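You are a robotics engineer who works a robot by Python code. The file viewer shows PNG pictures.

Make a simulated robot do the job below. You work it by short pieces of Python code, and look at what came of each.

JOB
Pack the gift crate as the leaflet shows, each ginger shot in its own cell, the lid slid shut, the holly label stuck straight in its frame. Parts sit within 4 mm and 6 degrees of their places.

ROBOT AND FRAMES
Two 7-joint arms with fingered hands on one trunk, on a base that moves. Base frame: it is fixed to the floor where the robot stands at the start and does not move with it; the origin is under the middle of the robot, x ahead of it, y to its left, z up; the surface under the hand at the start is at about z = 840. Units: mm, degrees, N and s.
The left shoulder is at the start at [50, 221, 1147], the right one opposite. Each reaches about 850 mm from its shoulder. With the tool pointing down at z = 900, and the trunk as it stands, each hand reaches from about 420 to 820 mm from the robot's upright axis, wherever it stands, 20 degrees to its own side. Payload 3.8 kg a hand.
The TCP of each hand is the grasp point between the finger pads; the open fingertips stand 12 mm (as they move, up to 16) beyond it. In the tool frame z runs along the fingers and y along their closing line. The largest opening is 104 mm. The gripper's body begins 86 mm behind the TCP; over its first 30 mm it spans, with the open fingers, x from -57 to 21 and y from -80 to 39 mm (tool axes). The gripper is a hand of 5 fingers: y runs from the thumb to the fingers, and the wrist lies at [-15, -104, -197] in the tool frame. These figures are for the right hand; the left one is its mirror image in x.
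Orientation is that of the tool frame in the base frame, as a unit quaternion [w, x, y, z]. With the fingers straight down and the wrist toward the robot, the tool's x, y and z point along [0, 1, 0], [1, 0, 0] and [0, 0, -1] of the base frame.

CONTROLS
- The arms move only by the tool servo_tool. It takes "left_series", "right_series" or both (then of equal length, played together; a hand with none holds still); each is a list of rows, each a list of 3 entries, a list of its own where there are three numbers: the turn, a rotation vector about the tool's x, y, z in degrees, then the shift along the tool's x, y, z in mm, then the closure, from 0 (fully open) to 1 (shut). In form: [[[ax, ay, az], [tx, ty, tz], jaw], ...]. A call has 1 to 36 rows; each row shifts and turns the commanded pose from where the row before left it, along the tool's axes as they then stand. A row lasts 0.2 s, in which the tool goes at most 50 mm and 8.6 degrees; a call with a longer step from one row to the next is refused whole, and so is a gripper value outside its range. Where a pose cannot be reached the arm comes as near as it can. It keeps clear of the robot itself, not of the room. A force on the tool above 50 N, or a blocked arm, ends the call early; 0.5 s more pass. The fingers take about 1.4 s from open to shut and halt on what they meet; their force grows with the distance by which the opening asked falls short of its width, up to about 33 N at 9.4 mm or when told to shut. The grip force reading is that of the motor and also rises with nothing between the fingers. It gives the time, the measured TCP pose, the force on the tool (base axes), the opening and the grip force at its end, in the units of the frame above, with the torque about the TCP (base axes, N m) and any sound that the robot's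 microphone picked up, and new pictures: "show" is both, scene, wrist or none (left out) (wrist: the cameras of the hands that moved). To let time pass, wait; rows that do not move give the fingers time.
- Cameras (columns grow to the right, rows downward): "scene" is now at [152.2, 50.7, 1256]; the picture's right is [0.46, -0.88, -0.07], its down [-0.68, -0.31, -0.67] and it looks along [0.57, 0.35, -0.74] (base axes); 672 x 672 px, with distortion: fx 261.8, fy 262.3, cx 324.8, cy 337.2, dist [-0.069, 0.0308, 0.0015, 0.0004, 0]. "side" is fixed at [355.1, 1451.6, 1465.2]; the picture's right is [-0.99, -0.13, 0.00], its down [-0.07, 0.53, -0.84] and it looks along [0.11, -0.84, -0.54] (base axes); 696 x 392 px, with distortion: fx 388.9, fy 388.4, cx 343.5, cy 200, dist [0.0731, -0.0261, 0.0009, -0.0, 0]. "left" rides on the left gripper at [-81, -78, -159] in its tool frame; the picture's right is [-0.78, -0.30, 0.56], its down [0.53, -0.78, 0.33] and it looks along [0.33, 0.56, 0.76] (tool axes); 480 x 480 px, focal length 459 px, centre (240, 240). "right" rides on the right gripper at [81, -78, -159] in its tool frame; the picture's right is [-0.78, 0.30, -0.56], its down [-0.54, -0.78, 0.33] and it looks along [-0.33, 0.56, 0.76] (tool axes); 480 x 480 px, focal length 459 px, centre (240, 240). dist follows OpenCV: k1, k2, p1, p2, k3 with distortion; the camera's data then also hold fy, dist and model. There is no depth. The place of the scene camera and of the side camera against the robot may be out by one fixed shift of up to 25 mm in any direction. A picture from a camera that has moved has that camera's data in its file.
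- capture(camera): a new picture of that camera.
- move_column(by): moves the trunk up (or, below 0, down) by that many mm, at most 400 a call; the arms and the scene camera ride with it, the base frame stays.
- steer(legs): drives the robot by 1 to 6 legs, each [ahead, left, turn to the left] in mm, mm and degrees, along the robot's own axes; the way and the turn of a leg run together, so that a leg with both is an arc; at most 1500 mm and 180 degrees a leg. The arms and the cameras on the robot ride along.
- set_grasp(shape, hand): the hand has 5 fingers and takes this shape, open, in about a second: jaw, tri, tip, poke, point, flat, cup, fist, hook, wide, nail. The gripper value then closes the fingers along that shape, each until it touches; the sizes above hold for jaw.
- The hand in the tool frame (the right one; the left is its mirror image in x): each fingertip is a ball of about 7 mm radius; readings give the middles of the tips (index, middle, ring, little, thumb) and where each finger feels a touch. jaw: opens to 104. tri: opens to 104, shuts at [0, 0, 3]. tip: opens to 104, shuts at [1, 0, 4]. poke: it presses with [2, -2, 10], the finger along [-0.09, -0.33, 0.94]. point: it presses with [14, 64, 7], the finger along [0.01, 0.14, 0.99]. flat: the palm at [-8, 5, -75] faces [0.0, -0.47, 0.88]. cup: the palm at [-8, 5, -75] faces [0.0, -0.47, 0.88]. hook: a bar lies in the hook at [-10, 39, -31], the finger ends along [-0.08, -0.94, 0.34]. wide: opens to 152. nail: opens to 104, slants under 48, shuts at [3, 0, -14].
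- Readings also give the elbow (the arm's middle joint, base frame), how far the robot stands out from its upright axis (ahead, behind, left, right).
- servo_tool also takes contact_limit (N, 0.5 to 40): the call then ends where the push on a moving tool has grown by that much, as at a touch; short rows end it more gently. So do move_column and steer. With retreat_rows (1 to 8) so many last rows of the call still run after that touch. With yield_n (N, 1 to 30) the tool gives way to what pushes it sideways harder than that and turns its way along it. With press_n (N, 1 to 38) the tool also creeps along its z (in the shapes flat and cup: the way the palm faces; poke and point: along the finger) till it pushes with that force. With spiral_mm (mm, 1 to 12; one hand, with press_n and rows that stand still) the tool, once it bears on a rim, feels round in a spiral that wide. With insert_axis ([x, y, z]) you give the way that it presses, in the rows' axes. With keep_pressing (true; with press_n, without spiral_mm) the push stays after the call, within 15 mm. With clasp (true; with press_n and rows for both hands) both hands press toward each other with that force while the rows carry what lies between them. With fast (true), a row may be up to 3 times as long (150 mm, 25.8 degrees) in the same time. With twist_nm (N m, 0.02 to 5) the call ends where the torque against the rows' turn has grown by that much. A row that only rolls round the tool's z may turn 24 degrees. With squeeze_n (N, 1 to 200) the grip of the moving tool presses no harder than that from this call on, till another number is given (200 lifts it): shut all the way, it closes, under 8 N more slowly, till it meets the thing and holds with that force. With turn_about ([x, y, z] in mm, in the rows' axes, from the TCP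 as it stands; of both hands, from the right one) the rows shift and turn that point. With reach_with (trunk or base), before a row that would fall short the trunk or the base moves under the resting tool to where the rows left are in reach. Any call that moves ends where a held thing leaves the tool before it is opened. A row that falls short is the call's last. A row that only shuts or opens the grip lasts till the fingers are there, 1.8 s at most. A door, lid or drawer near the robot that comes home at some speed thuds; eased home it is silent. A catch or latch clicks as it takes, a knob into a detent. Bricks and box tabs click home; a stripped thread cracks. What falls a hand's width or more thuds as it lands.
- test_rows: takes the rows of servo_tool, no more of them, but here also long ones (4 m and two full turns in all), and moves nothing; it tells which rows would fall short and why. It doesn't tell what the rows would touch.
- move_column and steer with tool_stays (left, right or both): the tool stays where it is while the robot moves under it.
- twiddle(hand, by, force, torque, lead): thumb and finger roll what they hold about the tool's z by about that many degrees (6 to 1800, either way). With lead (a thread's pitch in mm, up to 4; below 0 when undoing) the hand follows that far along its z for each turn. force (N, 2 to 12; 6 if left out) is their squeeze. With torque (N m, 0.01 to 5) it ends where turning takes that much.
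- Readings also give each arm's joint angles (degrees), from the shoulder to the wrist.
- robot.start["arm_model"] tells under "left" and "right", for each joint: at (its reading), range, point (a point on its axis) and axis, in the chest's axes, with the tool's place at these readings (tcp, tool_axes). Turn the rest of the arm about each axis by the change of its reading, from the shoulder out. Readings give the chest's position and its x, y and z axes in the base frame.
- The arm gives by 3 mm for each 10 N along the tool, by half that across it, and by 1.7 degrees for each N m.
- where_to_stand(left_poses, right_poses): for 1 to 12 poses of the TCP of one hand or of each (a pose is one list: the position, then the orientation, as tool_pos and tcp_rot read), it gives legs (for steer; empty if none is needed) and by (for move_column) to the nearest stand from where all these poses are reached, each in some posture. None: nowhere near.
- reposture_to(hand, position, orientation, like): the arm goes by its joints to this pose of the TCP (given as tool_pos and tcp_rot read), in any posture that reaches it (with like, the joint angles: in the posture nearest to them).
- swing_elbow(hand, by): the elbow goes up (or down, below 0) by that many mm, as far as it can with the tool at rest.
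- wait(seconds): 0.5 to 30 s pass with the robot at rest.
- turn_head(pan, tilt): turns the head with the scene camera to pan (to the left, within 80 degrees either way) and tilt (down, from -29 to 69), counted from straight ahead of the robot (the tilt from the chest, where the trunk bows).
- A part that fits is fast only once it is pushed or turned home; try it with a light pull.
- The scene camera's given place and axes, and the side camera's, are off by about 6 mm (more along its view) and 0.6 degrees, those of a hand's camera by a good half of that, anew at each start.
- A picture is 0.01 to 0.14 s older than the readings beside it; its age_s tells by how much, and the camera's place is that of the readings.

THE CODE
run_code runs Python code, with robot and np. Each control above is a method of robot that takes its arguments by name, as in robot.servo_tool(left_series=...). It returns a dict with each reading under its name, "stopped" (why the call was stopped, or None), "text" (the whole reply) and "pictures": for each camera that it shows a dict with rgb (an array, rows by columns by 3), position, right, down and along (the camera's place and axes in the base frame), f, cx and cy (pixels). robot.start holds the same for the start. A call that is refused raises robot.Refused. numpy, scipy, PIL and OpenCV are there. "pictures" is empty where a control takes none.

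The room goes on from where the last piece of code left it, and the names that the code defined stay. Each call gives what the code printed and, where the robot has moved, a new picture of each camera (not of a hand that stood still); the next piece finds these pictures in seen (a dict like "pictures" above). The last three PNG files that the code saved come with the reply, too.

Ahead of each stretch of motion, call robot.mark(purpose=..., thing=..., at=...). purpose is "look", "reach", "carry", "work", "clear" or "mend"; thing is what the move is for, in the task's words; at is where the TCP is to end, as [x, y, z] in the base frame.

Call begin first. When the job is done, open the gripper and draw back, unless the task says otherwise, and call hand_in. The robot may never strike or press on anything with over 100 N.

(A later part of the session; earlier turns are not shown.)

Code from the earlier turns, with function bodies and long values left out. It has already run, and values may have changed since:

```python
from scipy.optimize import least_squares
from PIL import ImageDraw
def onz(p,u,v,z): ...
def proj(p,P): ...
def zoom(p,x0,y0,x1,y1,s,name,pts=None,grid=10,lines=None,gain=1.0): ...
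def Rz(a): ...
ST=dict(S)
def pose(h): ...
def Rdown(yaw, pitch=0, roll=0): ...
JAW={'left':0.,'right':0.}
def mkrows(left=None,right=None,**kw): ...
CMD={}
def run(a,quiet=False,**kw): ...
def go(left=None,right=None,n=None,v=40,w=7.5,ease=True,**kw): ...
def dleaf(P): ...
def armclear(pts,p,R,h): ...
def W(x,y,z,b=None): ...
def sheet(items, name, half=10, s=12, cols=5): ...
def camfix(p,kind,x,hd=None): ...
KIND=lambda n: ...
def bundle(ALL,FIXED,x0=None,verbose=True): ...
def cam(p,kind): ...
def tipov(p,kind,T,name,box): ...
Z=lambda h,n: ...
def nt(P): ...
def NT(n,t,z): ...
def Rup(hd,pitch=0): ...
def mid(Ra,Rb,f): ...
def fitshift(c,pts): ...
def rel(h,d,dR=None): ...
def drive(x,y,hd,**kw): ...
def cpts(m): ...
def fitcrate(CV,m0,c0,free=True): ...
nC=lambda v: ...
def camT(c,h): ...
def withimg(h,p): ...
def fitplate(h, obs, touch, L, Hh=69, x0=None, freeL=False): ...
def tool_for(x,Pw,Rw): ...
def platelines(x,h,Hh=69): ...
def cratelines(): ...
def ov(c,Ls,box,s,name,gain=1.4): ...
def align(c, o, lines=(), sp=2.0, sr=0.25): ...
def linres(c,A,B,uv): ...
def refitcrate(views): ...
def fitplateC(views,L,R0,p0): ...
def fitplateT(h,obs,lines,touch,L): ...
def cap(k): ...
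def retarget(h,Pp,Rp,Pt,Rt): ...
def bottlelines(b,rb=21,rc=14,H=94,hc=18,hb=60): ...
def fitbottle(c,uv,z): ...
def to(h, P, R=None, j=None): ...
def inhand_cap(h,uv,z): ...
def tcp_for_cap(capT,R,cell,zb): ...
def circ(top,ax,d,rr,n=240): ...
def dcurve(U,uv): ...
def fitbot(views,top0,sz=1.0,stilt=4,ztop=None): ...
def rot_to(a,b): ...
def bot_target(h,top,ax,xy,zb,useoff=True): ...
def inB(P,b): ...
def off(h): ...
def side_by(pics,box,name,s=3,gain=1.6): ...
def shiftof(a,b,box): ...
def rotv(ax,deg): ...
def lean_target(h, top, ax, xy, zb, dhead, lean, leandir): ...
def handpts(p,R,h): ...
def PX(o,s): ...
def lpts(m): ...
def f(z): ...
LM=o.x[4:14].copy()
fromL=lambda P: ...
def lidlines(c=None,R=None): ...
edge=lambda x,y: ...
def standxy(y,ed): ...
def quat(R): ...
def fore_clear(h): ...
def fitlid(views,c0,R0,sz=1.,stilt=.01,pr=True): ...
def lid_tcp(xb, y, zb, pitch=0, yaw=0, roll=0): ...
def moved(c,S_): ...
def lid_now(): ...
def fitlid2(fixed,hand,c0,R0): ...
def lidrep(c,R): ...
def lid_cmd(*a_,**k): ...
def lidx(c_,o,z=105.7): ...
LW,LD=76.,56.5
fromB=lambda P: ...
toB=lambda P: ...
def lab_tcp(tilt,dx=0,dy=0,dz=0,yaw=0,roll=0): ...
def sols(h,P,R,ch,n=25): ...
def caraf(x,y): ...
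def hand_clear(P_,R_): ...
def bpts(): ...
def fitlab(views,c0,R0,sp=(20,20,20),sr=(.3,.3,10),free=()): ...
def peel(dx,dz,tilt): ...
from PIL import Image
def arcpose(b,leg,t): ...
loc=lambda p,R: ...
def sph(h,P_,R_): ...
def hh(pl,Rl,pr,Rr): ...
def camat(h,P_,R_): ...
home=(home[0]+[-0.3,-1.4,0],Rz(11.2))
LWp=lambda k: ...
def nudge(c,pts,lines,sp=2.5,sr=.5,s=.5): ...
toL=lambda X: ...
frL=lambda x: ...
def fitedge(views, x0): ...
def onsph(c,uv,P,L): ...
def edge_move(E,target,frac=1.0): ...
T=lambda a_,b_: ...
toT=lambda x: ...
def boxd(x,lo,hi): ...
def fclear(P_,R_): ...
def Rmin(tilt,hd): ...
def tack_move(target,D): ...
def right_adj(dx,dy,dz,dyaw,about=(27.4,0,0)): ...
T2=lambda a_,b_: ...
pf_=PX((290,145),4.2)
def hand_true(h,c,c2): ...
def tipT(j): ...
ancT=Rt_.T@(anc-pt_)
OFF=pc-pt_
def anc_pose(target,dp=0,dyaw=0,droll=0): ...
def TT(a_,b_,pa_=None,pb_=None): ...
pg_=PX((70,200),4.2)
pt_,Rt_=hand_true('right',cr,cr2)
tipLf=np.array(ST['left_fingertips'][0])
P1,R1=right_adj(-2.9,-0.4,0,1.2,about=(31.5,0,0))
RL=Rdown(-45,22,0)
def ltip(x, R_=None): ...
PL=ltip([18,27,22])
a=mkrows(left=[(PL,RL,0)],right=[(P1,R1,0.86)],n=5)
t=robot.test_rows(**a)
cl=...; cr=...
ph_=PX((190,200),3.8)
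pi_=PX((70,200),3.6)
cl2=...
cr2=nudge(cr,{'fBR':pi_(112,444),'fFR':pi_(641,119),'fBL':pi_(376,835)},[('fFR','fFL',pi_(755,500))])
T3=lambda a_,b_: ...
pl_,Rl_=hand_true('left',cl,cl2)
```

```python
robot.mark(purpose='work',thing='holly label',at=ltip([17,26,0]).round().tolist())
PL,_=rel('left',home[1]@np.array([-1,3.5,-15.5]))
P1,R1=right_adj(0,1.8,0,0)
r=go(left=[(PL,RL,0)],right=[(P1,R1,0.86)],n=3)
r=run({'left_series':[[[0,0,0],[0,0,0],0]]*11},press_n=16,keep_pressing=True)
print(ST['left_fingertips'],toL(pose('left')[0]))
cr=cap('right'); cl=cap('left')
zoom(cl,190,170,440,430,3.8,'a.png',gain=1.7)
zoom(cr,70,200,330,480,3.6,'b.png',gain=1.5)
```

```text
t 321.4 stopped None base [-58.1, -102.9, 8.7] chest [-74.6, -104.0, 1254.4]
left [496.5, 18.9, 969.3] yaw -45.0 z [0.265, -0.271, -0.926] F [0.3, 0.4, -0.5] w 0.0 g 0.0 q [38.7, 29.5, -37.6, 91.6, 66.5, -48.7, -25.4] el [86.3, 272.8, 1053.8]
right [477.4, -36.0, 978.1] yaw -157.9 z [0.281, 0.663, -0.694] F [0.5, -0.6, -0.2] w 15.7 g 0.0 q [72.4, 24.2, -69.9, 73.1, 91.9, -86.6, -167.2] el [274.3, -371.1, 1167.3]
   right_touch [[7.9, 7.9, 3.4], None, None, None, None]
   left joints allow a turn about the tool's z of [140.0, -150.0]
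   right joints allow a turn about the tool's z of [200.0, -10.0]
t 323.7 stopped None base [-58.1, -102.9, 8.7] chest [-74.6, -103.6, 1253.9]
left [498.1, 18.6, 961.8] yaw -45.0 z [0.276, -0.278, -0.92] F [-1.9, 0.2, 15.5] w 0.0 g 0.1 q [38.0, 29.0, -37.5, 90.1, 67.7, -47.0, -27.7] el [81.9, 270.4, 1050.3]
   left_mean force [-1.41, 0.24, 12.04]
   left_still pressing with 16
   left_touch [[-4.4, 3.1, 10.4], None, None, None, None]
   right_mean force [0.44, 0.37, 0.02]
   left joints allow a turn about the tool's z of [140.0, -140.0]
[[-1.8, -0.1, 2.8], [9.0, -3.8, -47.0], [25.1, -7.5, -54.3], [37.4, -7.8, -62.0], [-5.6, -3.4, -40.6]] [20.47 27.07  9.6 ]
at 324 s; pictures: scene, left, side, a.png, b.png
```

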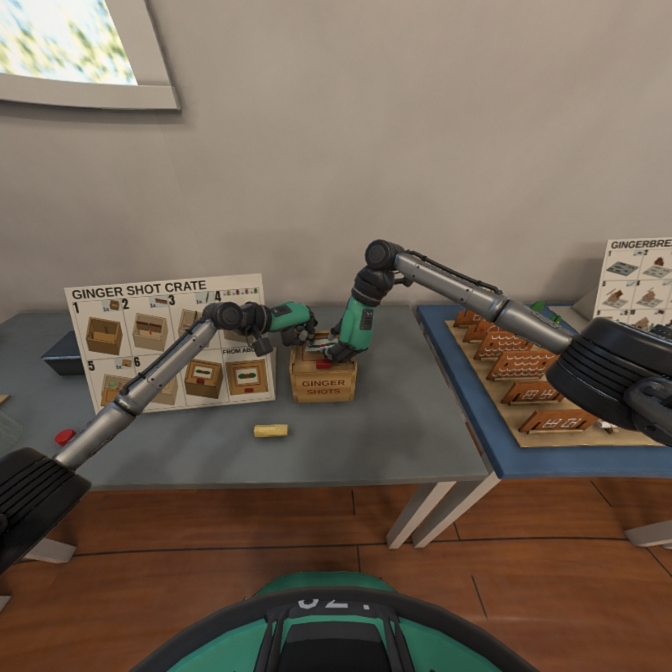

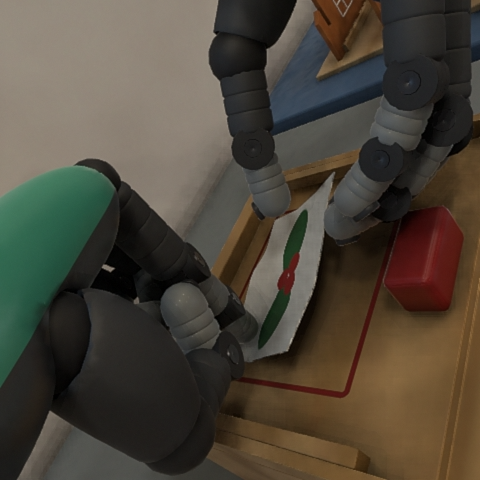

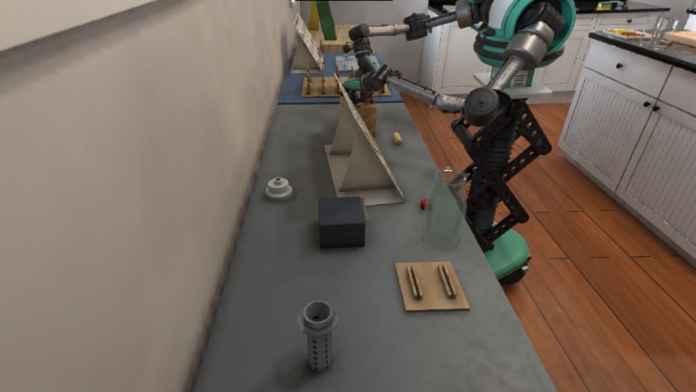

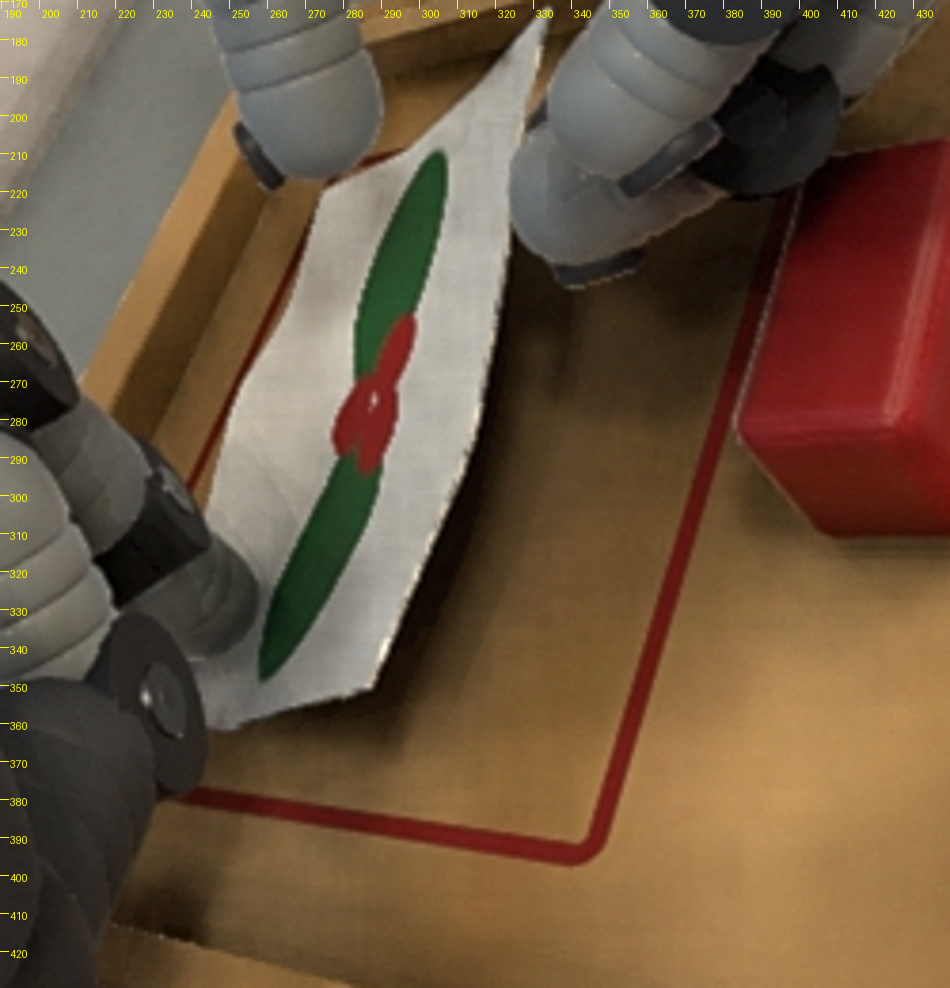

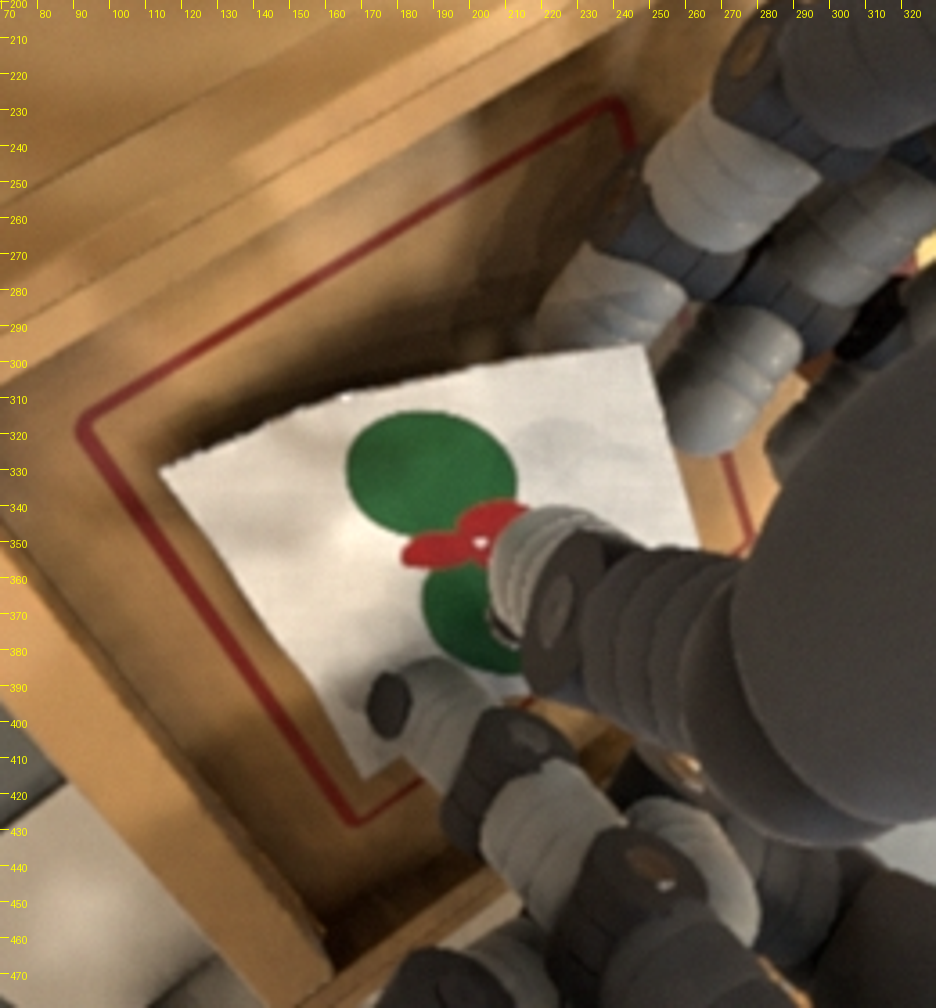

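```python
ph_=PX((190,170),3.8)
cl2=nudge(cl,{'fFL':ph_(588,862)},[('fFR','fFL',ph_(710,460)),('fFR','fFL',ph_(790,195)),('fBR','fFR',ph_(385,158)),('fBR','fBL',ph_(280,300)),('fBR','fBL',ph_(192,480)),('fBL','fFL',ph_(195,796))])
cr2=nudge(cr,{'fBR':pi_(80,427),'fFR':pi_(617,102),'fBL':pi_(355,825),'fFL':pi_(749,540)},[])
T3=lambda a_,b_:TT(a_,b_,pi_,ph_)
print('BR',T3((158,470),(323,191)),'FR',T3((642,344),(549,6)),'hl',T3((481,542),(373,401)))
for z in (0.3,2): print([toL(onz(c_,*uv,home[0][2]+z)).round(1) for c_,uv in((cr2,pi_(364,779)),(cr2,pi_(310,682)),(cr2,pi_(400,757)),(cl2,ph_(225,730)),(cl2,ph_(205,515)))])
print('FL',onsph(cl2,ph_(374,688),frL([11,38,0.5]),37.7)[0])
print(r['text'])
```

```text
nudge [-0.96 -1.47 -1.36 -0.38 -0.36 -0.36] res [ 0.2  -0.25  0.01  0.16 -0.5  -1.03  0.42 -0.07]
nudge [ 1.11 -1.1  -1.14 -0.21  0.37 -0.12] res [-0.01 -0.19 -0.47 -0.02  0.08 -0.16  0.46  0.43]
BR (array([ 31.8, -37.5,   3.9]), [0.3, 0.3]) FR (array([-19.6, -35.3,  26.1]), [0.2, 0.2]) hl (array([3.2, 0.9, 6.8]), [0.2, 0.2])
[array([31.6, 37.5,  0.3]), array([30.5, 12.7,  0.3]), array([25.8, 38.2,  0.3]), array([11.9, 38.3,  0.3]), array([30.5, 11.4,  0.3])]
[array([31.5, 35.1,  2. ]), array([30.5, 10.6,  2. ]), array([25.8, 35.8,  2. ]), array([10. , 39.1,  2. ]), array([28.3, 12.5,  2. ])]
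FL [-22.71  40.18  17.23]
time_s: 323.7
left_tool_pos: [498.1, 18.6, 961.8]
left_tcp_rot: [0.185, 0.905, 0.375, 0.076]
left_wrist_force: [-1.9, 0.2, 15.5]
left_mean force: [-1.41, 0.24, 12.04]
left_still pressing with: 16
left_moment: [-0.08, 0.0, -0.05]
left_width: 0.0
left_grasp_force: 0.1
left_shape: poke
left_fingertips: [[-1.8, -0.1, 2.8], [9.0, -3.8, -47.0], [25.1, -7.5, -54.3], [37.4, -7.8, -62.0], [-5.6, -3.4, -40.6]]
left_touch: [[-4.4, 3.1, 10.4], -, -, -, -]
left_joint angles: [38.0, 29.0, -37.5, 90.1, 67.7, -47.0, -27.7]
left_elbow: [81.9, 270.4, 1050.3]
right_tool_pos: [475.1, -36.7, 979.6]
right_tcp_rot: [-0.389, 0.807, -0.443, -0.04]
right_wrist_force: [0.0, 0.5, 0.0]
right_mean force: [0.44, 0.37, 0.02]
right_moment: [0.01, 0.02, -0.01]
right_width: 15.6
right_grasp_force: 0.1
right_shape: jaw
right_fingertips: [[5.5, 15.2, 4.5], [-10.7, 14.0, 3.8], [-28.9, 15.3, 0.5], [-42.8, 17.2, -12.1], [0.2, -15.3, 3.4]]
right_joint angles: [72.3, 24.3, -69.9, 73.3, 91.9, -86.5, -167.1]
right_elbow: [270.1, -372.2, 1163.2]
left joints allow a turn about the tool's z of: [140.0, -140.0]
trunk travel left (down, up): [-325.0, 131.0]
robot x, y, heading: [-58.1, -102.9, 8.7]
stands out: [615.0, 331.0, 426.0, 393.0]
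chest position: [-74.6, -103.6, 1253.9]
chest axes: [[0.988, 0.1476, -0.0454], [-0.1477, 0.989, 0.0001], [0.0449, 0.0066, 0.999]]
head pan, tilt: [0.0, 37.9]
at 324 s; pictures: none, as the robot has not moved
```

```python
robot.mark(purpose='clear',thing='holly label',at=[410,-85,1095])
pc,Rc_=CMD.get('right',pose('right'))
Pa=pc+home[1]@np.array([-19,-2.5,10.5]); Pb=pc+home[1]@np.array([-36,-10,32.])
Rcar=Rz(-6)@np.array([[0.6,-0.4,0.692],[-0.8,-0.1,0.583],[-0.2,-0.9,-0.426]]); U,_,Vt=np.linalg.svd(Rcar); Rcar=U@Vt
Rend=mid(Rc_,Rcar,0.6); Pend=np.array([412,-80,1090.])
CAM0={'left':pose('left'),'right':pose('right')}
c_=camat('right',Pend,Rend); print(proj(c_,[frL(x) for x in [(36,45,0),(36,-45,0),(-36,45,0),(-36,-45,0)]]).round())
print([fclear(P_-OFF,Rc_) for P_ in (pc,Pa,Pb)])
r=go(right=[(Pa,Rc_,0.86),(Pb,Rc_,0.84)],n=6,contact_limit=4)
print([l for l in r['text'].split('\n') if 'touch' in l])
cr=cap('right'); cl=cap('left')
zoom(cl,190,170,440,430,3.8,'a.png',gain=1.7)
zoom(cr,30,180,330,480,3.2,'b.png',gain=1.5)
```

```text
[[114. 338.]
 [ 36. 268.]
 [192. 294.]
 [128. 216.]]
[{'lid': np.float64(5.8), 'knob': np.float64(9.8), 'rim': np.float64(5.3)}, {'lid': np.float64(16.3), 'knob': np.float64(13.0), 'rim': np.float64(13.1)}, {'lid': np.float64(37.8), 'knob': np.float64(32.4), 'rim': np.float64(29.0)}]
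t 327.0 stopped None base [-58.2, -102.9, 8.7] chest [-75.1, -103.1, 1253.6]
right [443.2, -53.9, 1010.1] yaw -157.7 z [0.282, 0.664, -0.693] F [0.5, -0.3, -0.6] w 17.7 g 0.1 q [73.0, 31.2, -69.1, 85.9, 94.3, -87.8, -160.7] el [267.9, -406.0, 1175.6]
   left_still pressing with 16
   left_touch [[-4.2, 4.7, 9.8], None, None, None, None]
   right joints allow a turn about the tool's z of [190.0, -20.0]
['left_touch: [[-4.2, 4.7, 9.8], -, -, -, -]']
at 327 s; pictures: scene, right, side, a.png, b.png
```

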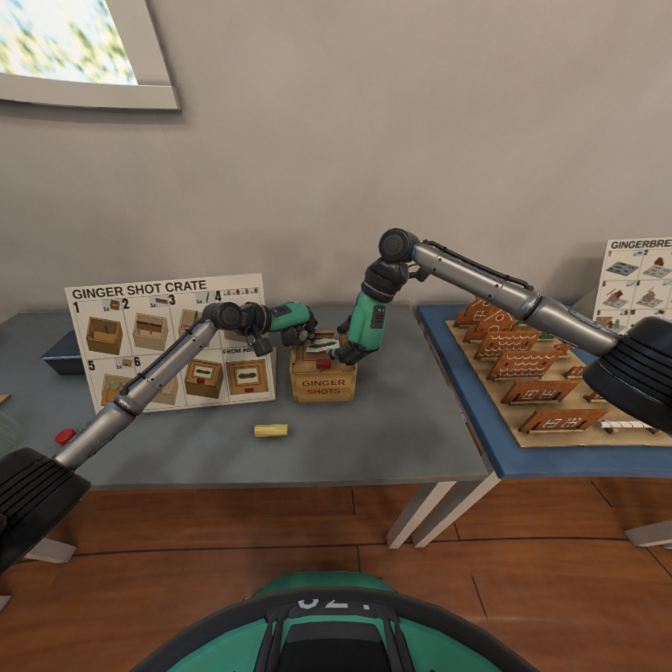

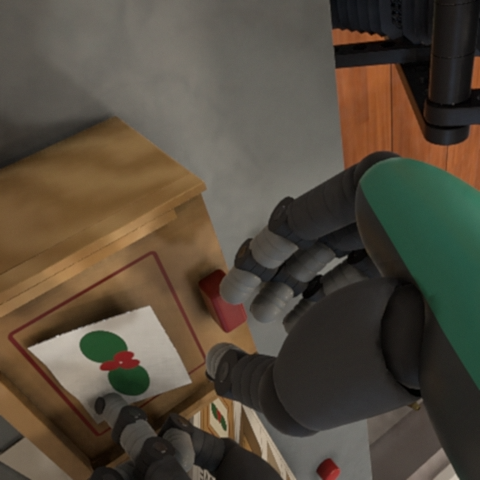

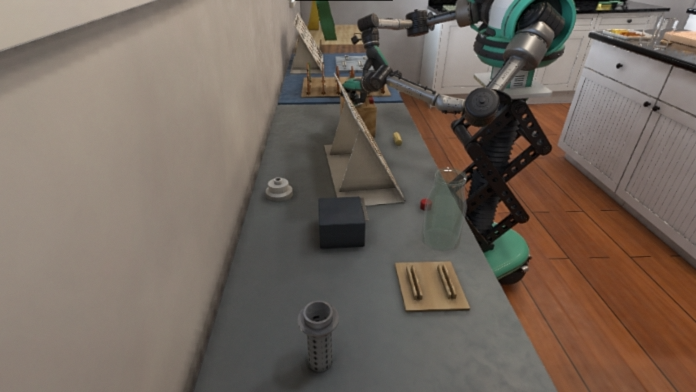

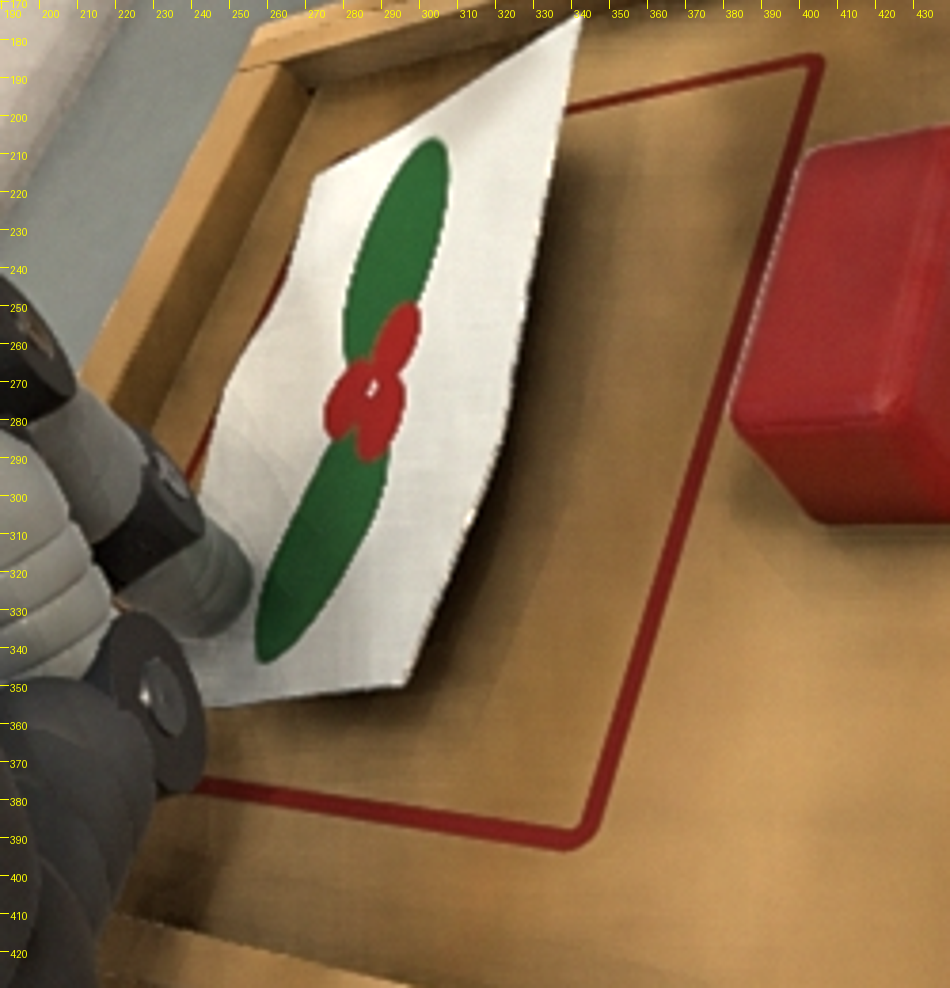

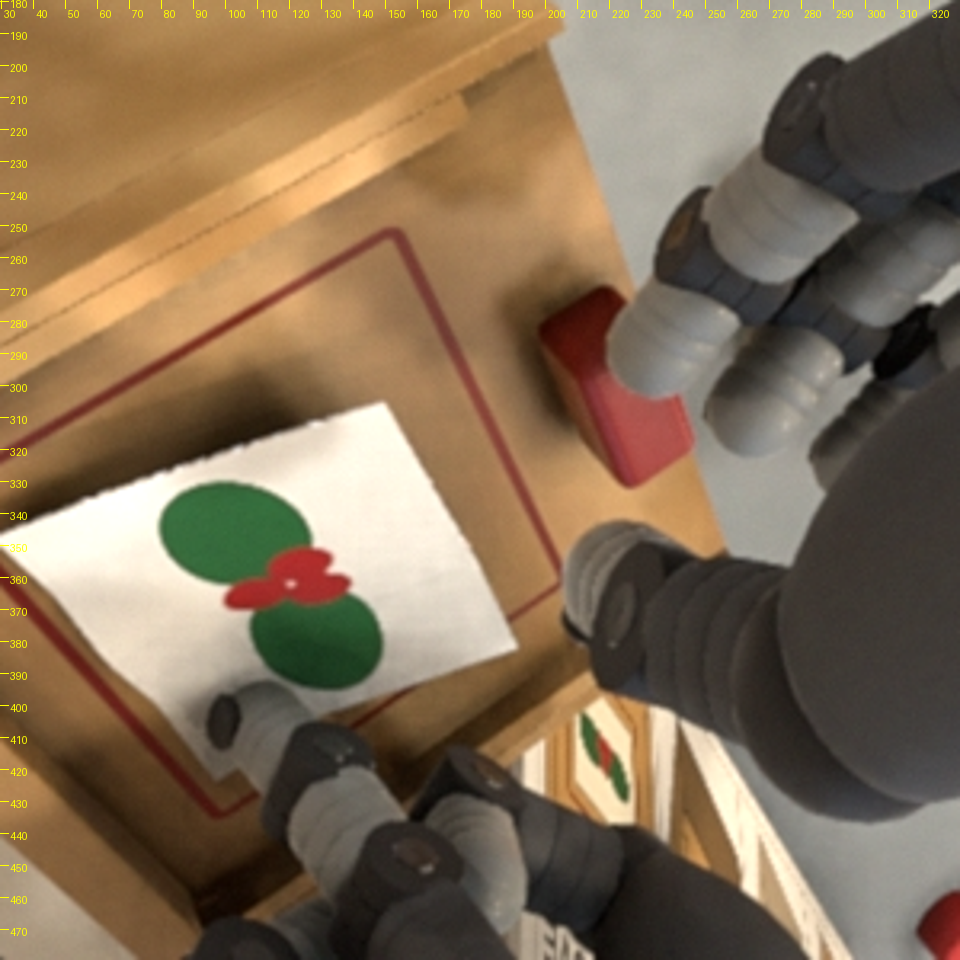

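```python
pj_=PX((30,180),3.2)
cl2=nudge(cl,{'fFL':ph_(580,848),'fFR':ph_(819,59)},[('fBR','fFR',ph_(575,107)),('fBR','fBL',ph_(282,280)),('fBR','fBL',ph_(190,470)),('fBL','fFL',ph_(205,786))])
cr2=nudge(cr,{'fFR':pj_(396,231),'fBL':pj_(220,816),'fFL':pj_(565,581)},[('fBR','fFR',pj_(10,451)),('fBR','fBL',pj_(10,592))])
T4=lambda a_,b_:TT(a_,b_,pj_,ph_)
print('FL',T4((518,648),(406,686)),'FR',T4((386,402),(583,14)),'BR',T4((-8,541),(314,177)),'hl',T4((290,584),(372,388)))
print([toL(onz(c_,*uv,home[0][2]+.3)).round(1) for c_,uv in((cr2,pj_(218,781)),(cr2,pj_(150,700)),(cl2,ph_(210,707)))])
robot.mark(purpose='work',thing='holly label',at=ltip([-5,10,0]).round().tolist())
P_,R_=rel('left',[0,0,17])
r=go(left=[(P_,R_,0)],n=4)
print([l for l in r['text'].split('\n') if 'touch' in l or 'press' in l])
cr=cap('right'); cl=cap('left')
zoom(cl,190,190,440,450,3.8,'a.png',gain=1.7)
zoom(cr,0,230,230,460,4.3,'b.png',gain=1.4)
```

```text
nudge [-1.13 -3.2  -1.24 -0.55 -0.37  0.02] res [ 0.21 -0.67  0.42 -0.35 -1.35 -1.22  0.16 -0.34]
nudge [-0.85 -0.03 -2.31 -0.26 -0.12 -0.35] res [-0.96 -0.54 -0.97  0.74  0.47 -0.1  -0.85  1.23]
FL (array([-22. ,  38.3,  11.9]), [0.3, 0.3]) FR (array([-21.5, -36.6,  21.4]), [0.1, 0.1]) BR (array([ 32.4, -37.8,   4.8]), [0.0, 0.0]) hl (array([ 3.9, -0.2,  6. ]), [0.0, 0.0])
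[array([32.2, 37.1,  0.3]), array([31.8, 10.8,  0.3]), array([14.4, 37.1,  0.3])]
t 328.4 stopped None base [-58.1, -102.9, 8.7] chest [-74.3, -105.1, 1253.3]
left [498.3, 20.2, 966.0] yaw -45.0 z [0.264, -0.273, -0.925] F [1.3, -0.3, -0.3] w 0.0 g 0.1 q [38.8, 29.1, -37.5, 90.7, 67.0, -48.4, -26.3] el [84.2, 272.0, 1052.0]
   left joints allow a turn about the tool's z of [140.0, -150.0]
[]
at 328 s; pictures: scene, left, side, a.png, b.png
```

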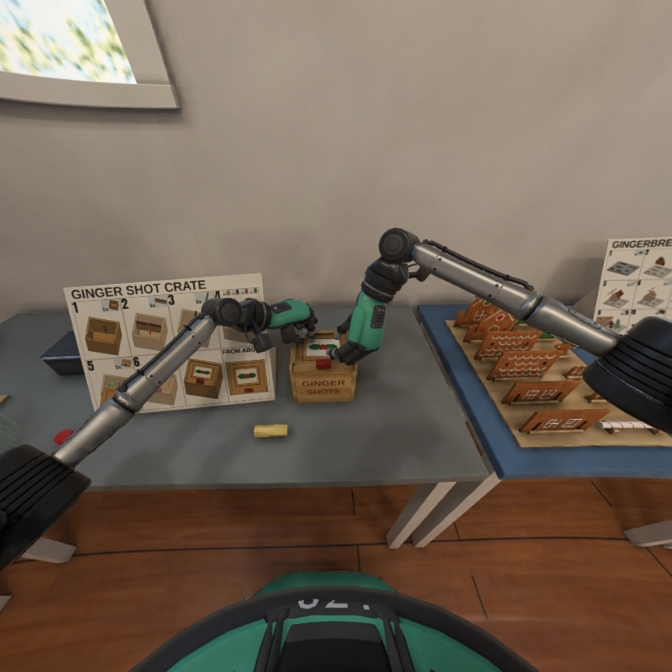

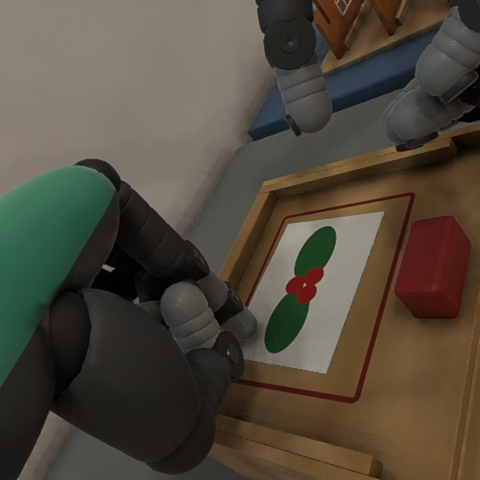

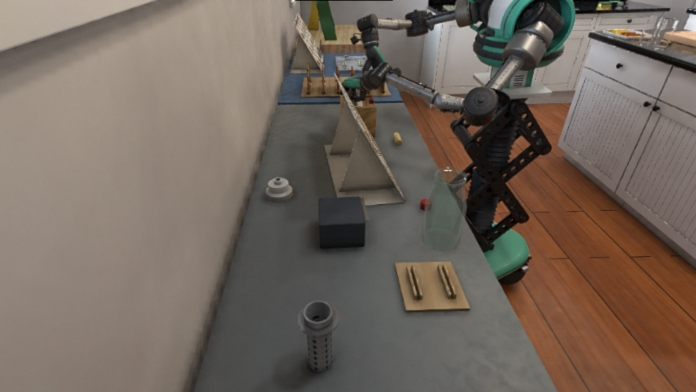

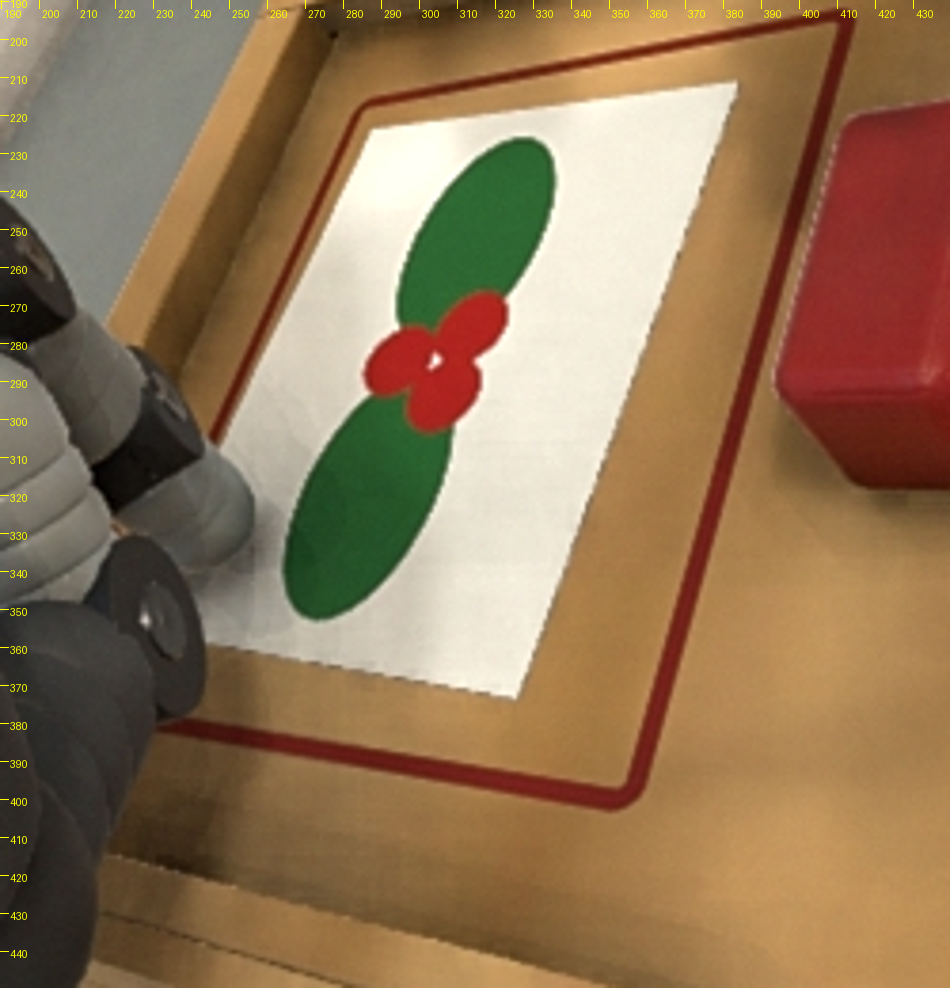

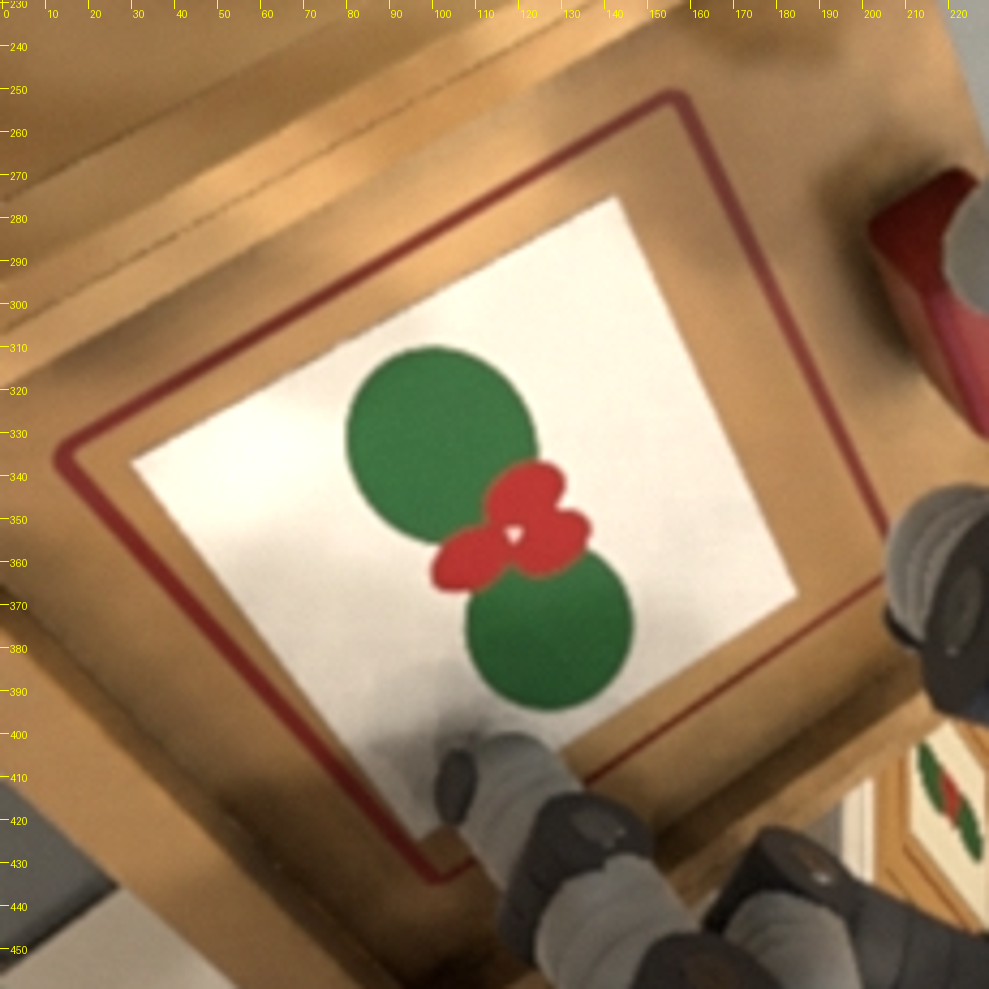

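```python
import cv2
from scipy.ndimage import map_coordinates
def rect(c,s=8,ext=(48,58),z=0.):
    xs=np.arange(ext[0],-ext[0],-1/s); ys=np.arange(ext[1],-ext[1],-1/s)
    X,Y=np.meshgrid(xs,ys,indexing='ij'); Pw=home[0]+(np.stack([X+LM[3],Y,0*X+z],-1).reshape(-1,3))@home[1].T
    uv=proj(c,Pw).reshape(*X.shape,2).astype(np.float32)
    return cv2.remap(c['rgb'],uv[...,0],uv[...,1],cv2.INTER_CUBIC)
def showrect(c,name,gain=1.3,s=8):
    im=Image.fromarray(np.clip(rect(c,s)*float(gain),0,255).astype(np.uint8)); d=ImageDraw.Draw(im)
    f=lambda x,y:((58-y)*s,(48-x)*s)
    for hx,hy in((LM[5]/2,LM[4]/2),(LD/2,LW/2)): d.line([f(hx,hy),f(hx,-hy),f(-hx,-hy),f(-hx,hy),f(hx,hy)],fill=(0,255,255))
    im.save(name)
def labpose(c,cor):
    Q=np.array([toL(onz(c,*uv,home[0][2]+.3))[:2] for uv in cor.values()]); M=np.array([bpts()[k][:2] for k in cor])
    o=least_squares(lambda z:(M@Rz(z[2])[:2,:2].T+z[:2]-Q).ravel(),np.zeros(3)); print(dict(zip(cor,Q.round(1).tolist())),'-> centre',o.x[:2].round(2),'yaw',o.x[2].round(2),'res',np.abs(o.fun).max().round(2)); return o.x
pk_=PX((190,190),3.8); pm_=PX((0,230),4.3)
cl2=nudge(cl,{'fFL':pk_(628,805),'fFR':pk_(850,13),'fBR':pk_(363,104)},[('fBR','fBL',pk_(216,430)),('fBL','fFL',pk_(175,727))],sp=4,sr=1)
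cr2=nudge(cr,{'fFR':pm_(679,93),'fBR':pm_(59,457),'fBL':pm_(437,882)},[('fFR','fFL',pm_(880,528)),('fBL','fFL',pm_(875,586))],sp=4,sr=1)
labpose(cr2,{'BR':pm_(130,461),'FR':pm_(616,196),'FL':pm_(799,594),'BL':pm_(420,843)})
labpose(cl2,{'BR':pk_(370,129),'FR':pk_(739,81),'FL':pk_(517,699)})
print(toL(onz(cr2,*pm_(514,535),home[0][2]+.3)),toL(onz(cl2,*pk_(434,360),home[0][2]+.3)))
showrect(cr2,'a.png',1.2); showrect(cl2,'b.png',1.6)
pl_,Rl_=hand_true('left',cl,cl2); print(toL(pl_+Rl_@tipLf),toL(pose('left')[0]+pose('left')[1]@tipLf), CMD.get('left',[None])[0])
```

```text
nudge [-0.85 -2.84 -2.07 -0.4  -0.48  0.03] res [-0.02  0.16  0.41 -0.13 -0.79  0.54  0.22  0.6 ]
nudge [ 1.31 -0.19 -0.89  0.04  0.29 -0.29] res [-0.13  1.12 -0.23 -0.78  0.07  0.79  0.98  0.92]
{'BR': [31.3, -40.7], 'FR': [-24.9, -38.2], 'FL': [-22.0, 37.9], 'BL': [34.4, 36.6]} -> centre [ 4.71 -1.1 ] yaw -2.14 res 0.75
{'BR': [31.9, -40.4], 'FR': [-24.7, -37.9], 'FL': [-21.7, 37.8]} -> centre [ 5.1  -1.24] yaw -2.31 res 0.21
[ 4.23 -1.31  0.3 ] [ 4.45 -1.32  0.3 ]
[20.15 25.33  9.68] [20.43 26.13 11.4 ] None
at 328 s; pictures: a.png, b.png
```

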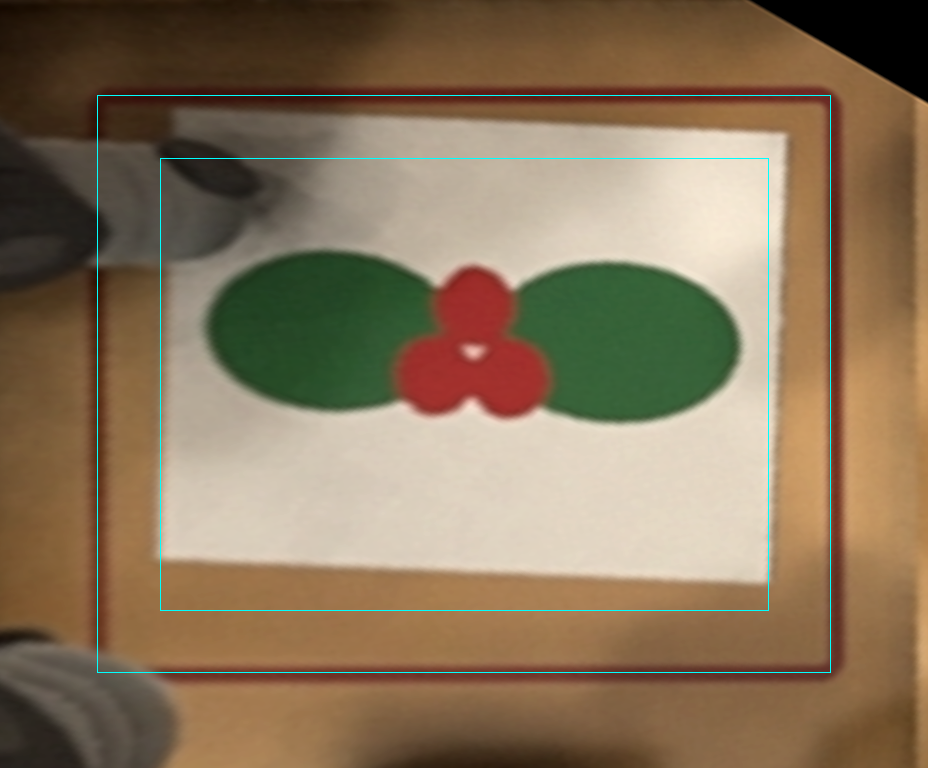

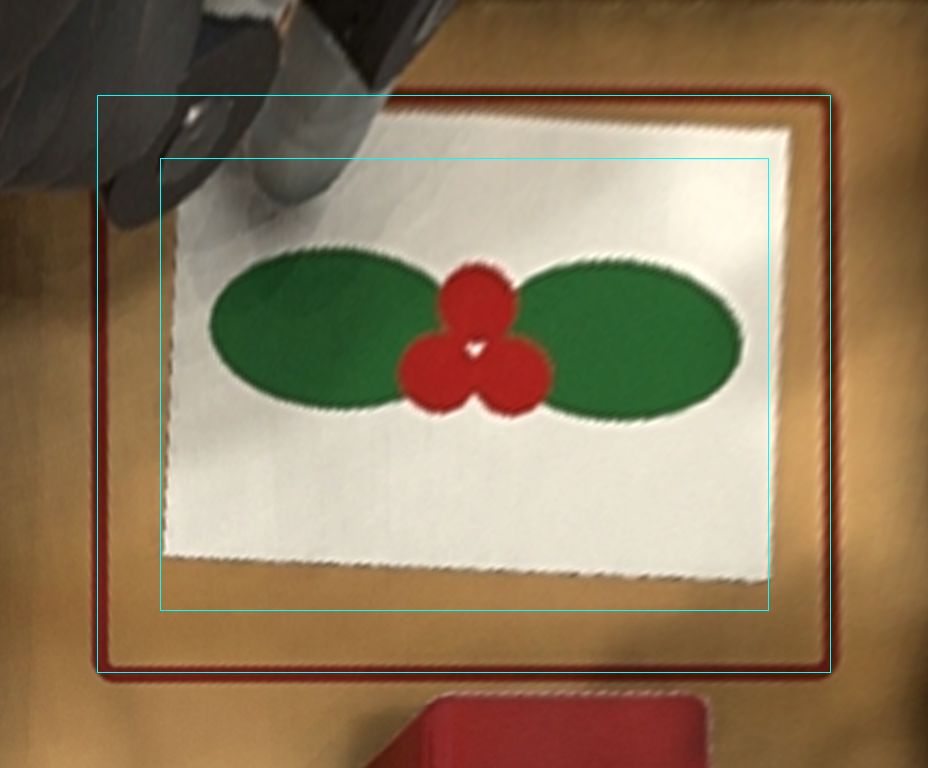

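```python
pl,Rl=pose('left'); errL=(pl_+Rl_@tipLf)-(pl+Rl@tipLf); print(errL)
Pc=ltip([4.5,0,3.2],Rl)-errL; Pm=(pl+Pc)/2+[0,0,4]
Pend=np.array([425,-85,1060.]); pr_,Rr_=CMD.get('right',pose('right')); Rend=mid(Rr_,Rcar,0.45)
CAM0={'left':pose('left'),'right':pose('right')}
c_=camat('right',Pend,Rend); print(proj(c_,[frL(x) for x in [(36,45,0),(36,-45,0),(-36,45,0),(-36,-45,0)]]).round().tolist())
print(hh(Pc,Rl,pr_,Rr_),hh(Pc,Rl,Pend,Rend),hh(ltip([-18,-28,0],Rl),Rl,Pend,Rend))
robot.mark(purpose='mend',thing='holly label',at=ltip([0,1,0],Rl).round().tolist())
r=go(left=[(Pm,Rl,0),(Pc,Rl,0)],right=[(Pend,Rend,0.6)],n=6)
cr=cap('right'); cl=cap('left')
print(toL(pose('left')[0]+pose('left')[1]@tipLf+errL))
zoom(cr,0,150,260,400,3.8,'b.png',gain=1.4)
```

```text
[-0.12 -0.84 -1.72]
[[117.0, 377.0], [37.0, 305.0], [202.0, 328.0], [141.0, 246.0]]
21.956432165034514 57.60418293735401 28.382252920780488
t 330.7 stopped None base [-58.1, -102.9, 8.7] chest [-74.0, -105.1, 1253.3]
left [488.7, -9.0, 968.0] yaw -45.0 z [0.264, -0.273, -0.925] F [-0.4, -0.6, -0.9] w 0.0 g 0.1 q [38.0, 27.6, -39.2, 93.8, 61.7, -48.1, -20.9] el [87.6, 261.8, 1046.3]
right [425.7, -85.2, 1058.0] yaw -163.9 z [0.51, 0.624, -0.592] F [-0.3, -0.1, -0.7] w 41.0 g 0.0 q [72.8, 44.2, -66.1, 109.1, 86.2, -81.7, -145.4] el [243.8, -468.0, 1186.6]
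   left joints allow a turn about the tool's z of [150.0, -120.0]
   right joints allow a turn about the tool's z of [300.0, -130.0]
[ 5.06 -1.45 11.68]
at 331 s; pictures: scene, right, left, side, b.png
```

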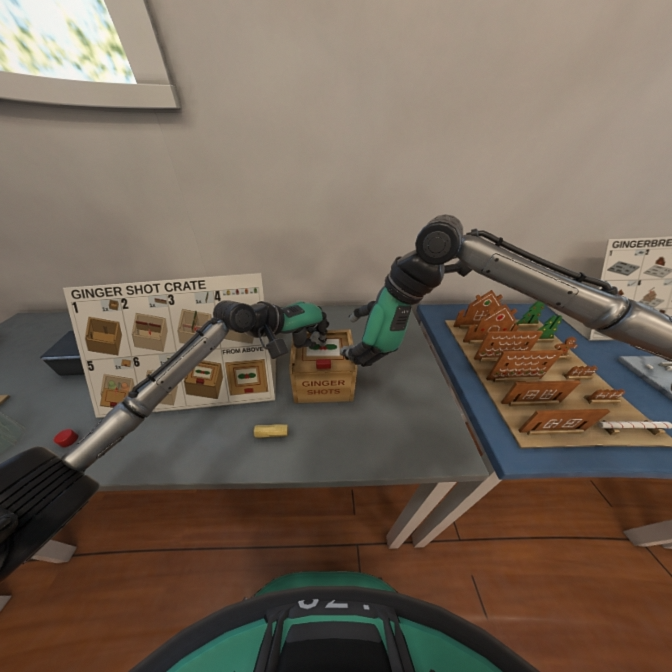

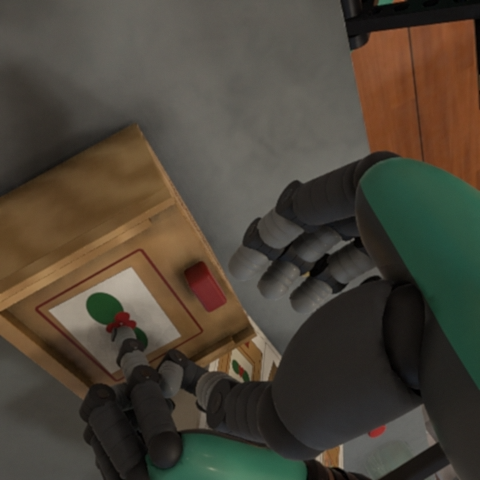

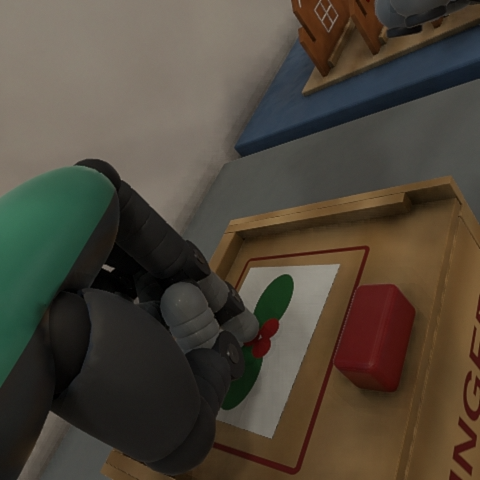

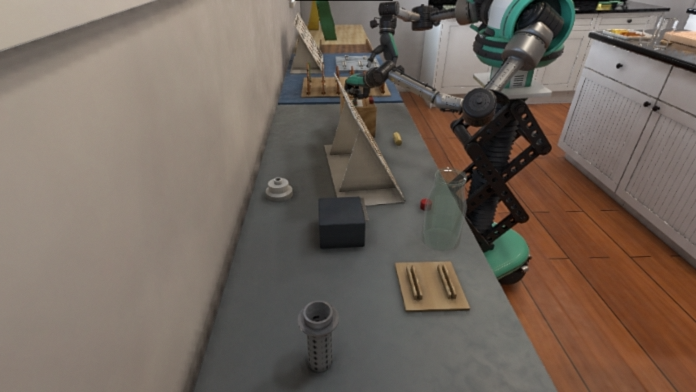

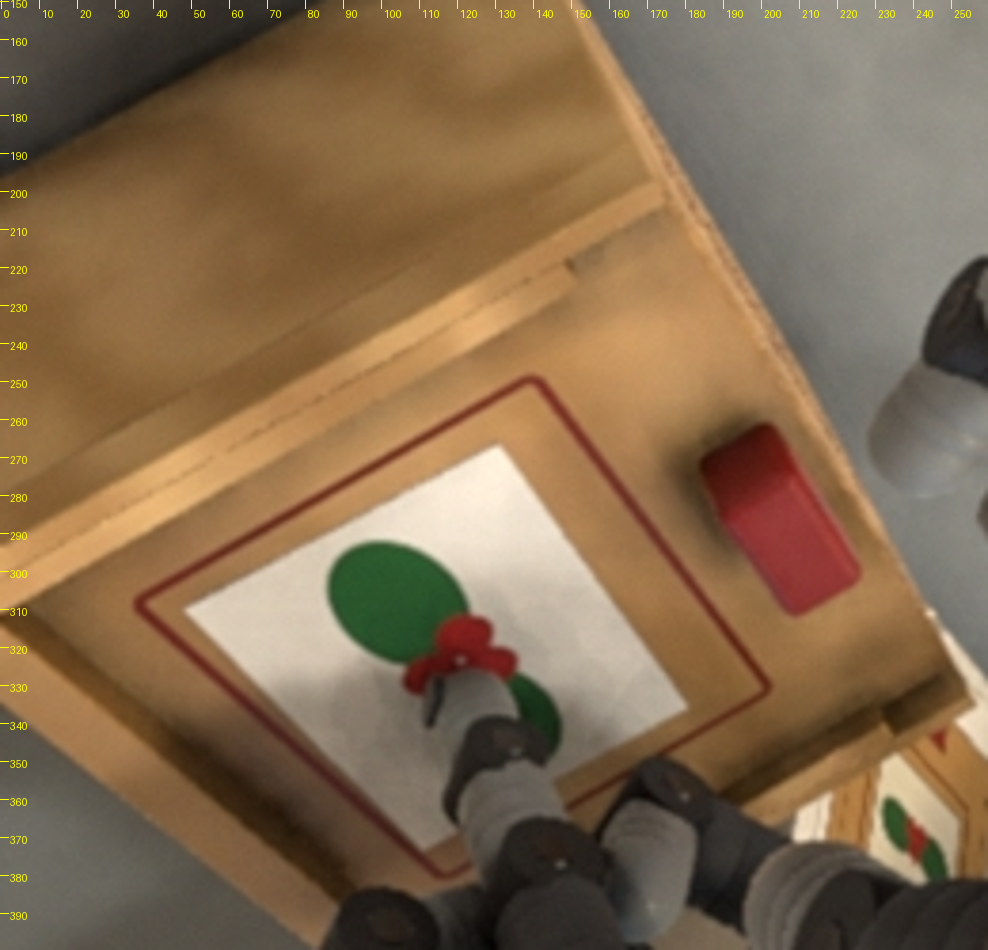

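```python
def wrows(h,d,n,j=None):
    R_=CMD.get(h,pose(h))[1]; t=R_.T@(np.array(d,float)/n)
    return [[[0,0,0],[float(x) for x in t],JAW[h] if j is None else j]]*n
r=run({'left_series':wrows('left',[0,0,-8],8)},contact_limit=1.0)
print(toL(pose('left')[0]+pose('left')[1]@tipLf+errL))
c_a=cap('right')
rows=wrows('left',[0,0,0],2)+wrows('left',home[1]@np.array([-5.2,1.2,0]),5)+wrows('left',[0,0,0],1)
r=run({'left_series':rows},press_n=1.5)
print(toL(pose('left')[0]+pose('left')[1]@tipLf+errL))
cr=cap('right'); cl=cap('left')
zoom(cr,0,150,260,400,3.8,'b.png',gain=1.4); zoom(c_a,0,150,260,400,3.8,'a.png',gain=1.4)
```

```text
t 332.6 stopped stopped in row 7 (left hand): the force on the tool changed by as much as was asked; the commanded pose now lies on the row's line, as far along as the tool got base [-58.1, -102.9, 8.7] chest [-74.2, -105.1, 1253.3]
left [488.1, -7.2, 962.0] yaw -45.0 z [0.266, -0.274, -0.924] F [-0.6, -0.8, 2.1] w 0.0 g 0.0 q [37.6, 27.6, -39.3, 93.3, 62.0, -47.5, -21.6] el [81.7, 263.3, 1046.4]
   left_touch [[-2.8, 0.2, 8.8], None, None, None, None]
   left joints allow a turn about the tool's z of [150.0, -120.0]
   stopped in row 7 (left hand) the force on the tool changed by as much as was asked; the commanded pose now lies on the row's line, as far along as the tool got
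[4.83 0.43 5.68]
t 334.4 stopped None base [-58.1, -102.9, 8.7] chest [-74.2, -105.2, 1253.3]
left [483.9, -7.4, 961.7] yaw -45.0 z [0.266, -0.274, -0.924] F [-0.2, -0.1, 1.9] w 0.0 g 0.1 q [36.9, 28.2, -39.1, 94.7, 61.6, -47.5, -21.0] el [82.1, 267.7, 1046.3]
   left_touch [[-4.2, 3.3, 11.4], None, None, None, None]
   left joints allow a turn about the tool's z of [150.0, -120.0]
[0.67 1.05 5.38]
at 334 s; pictures: scene, left, side, b.png, a.png
```

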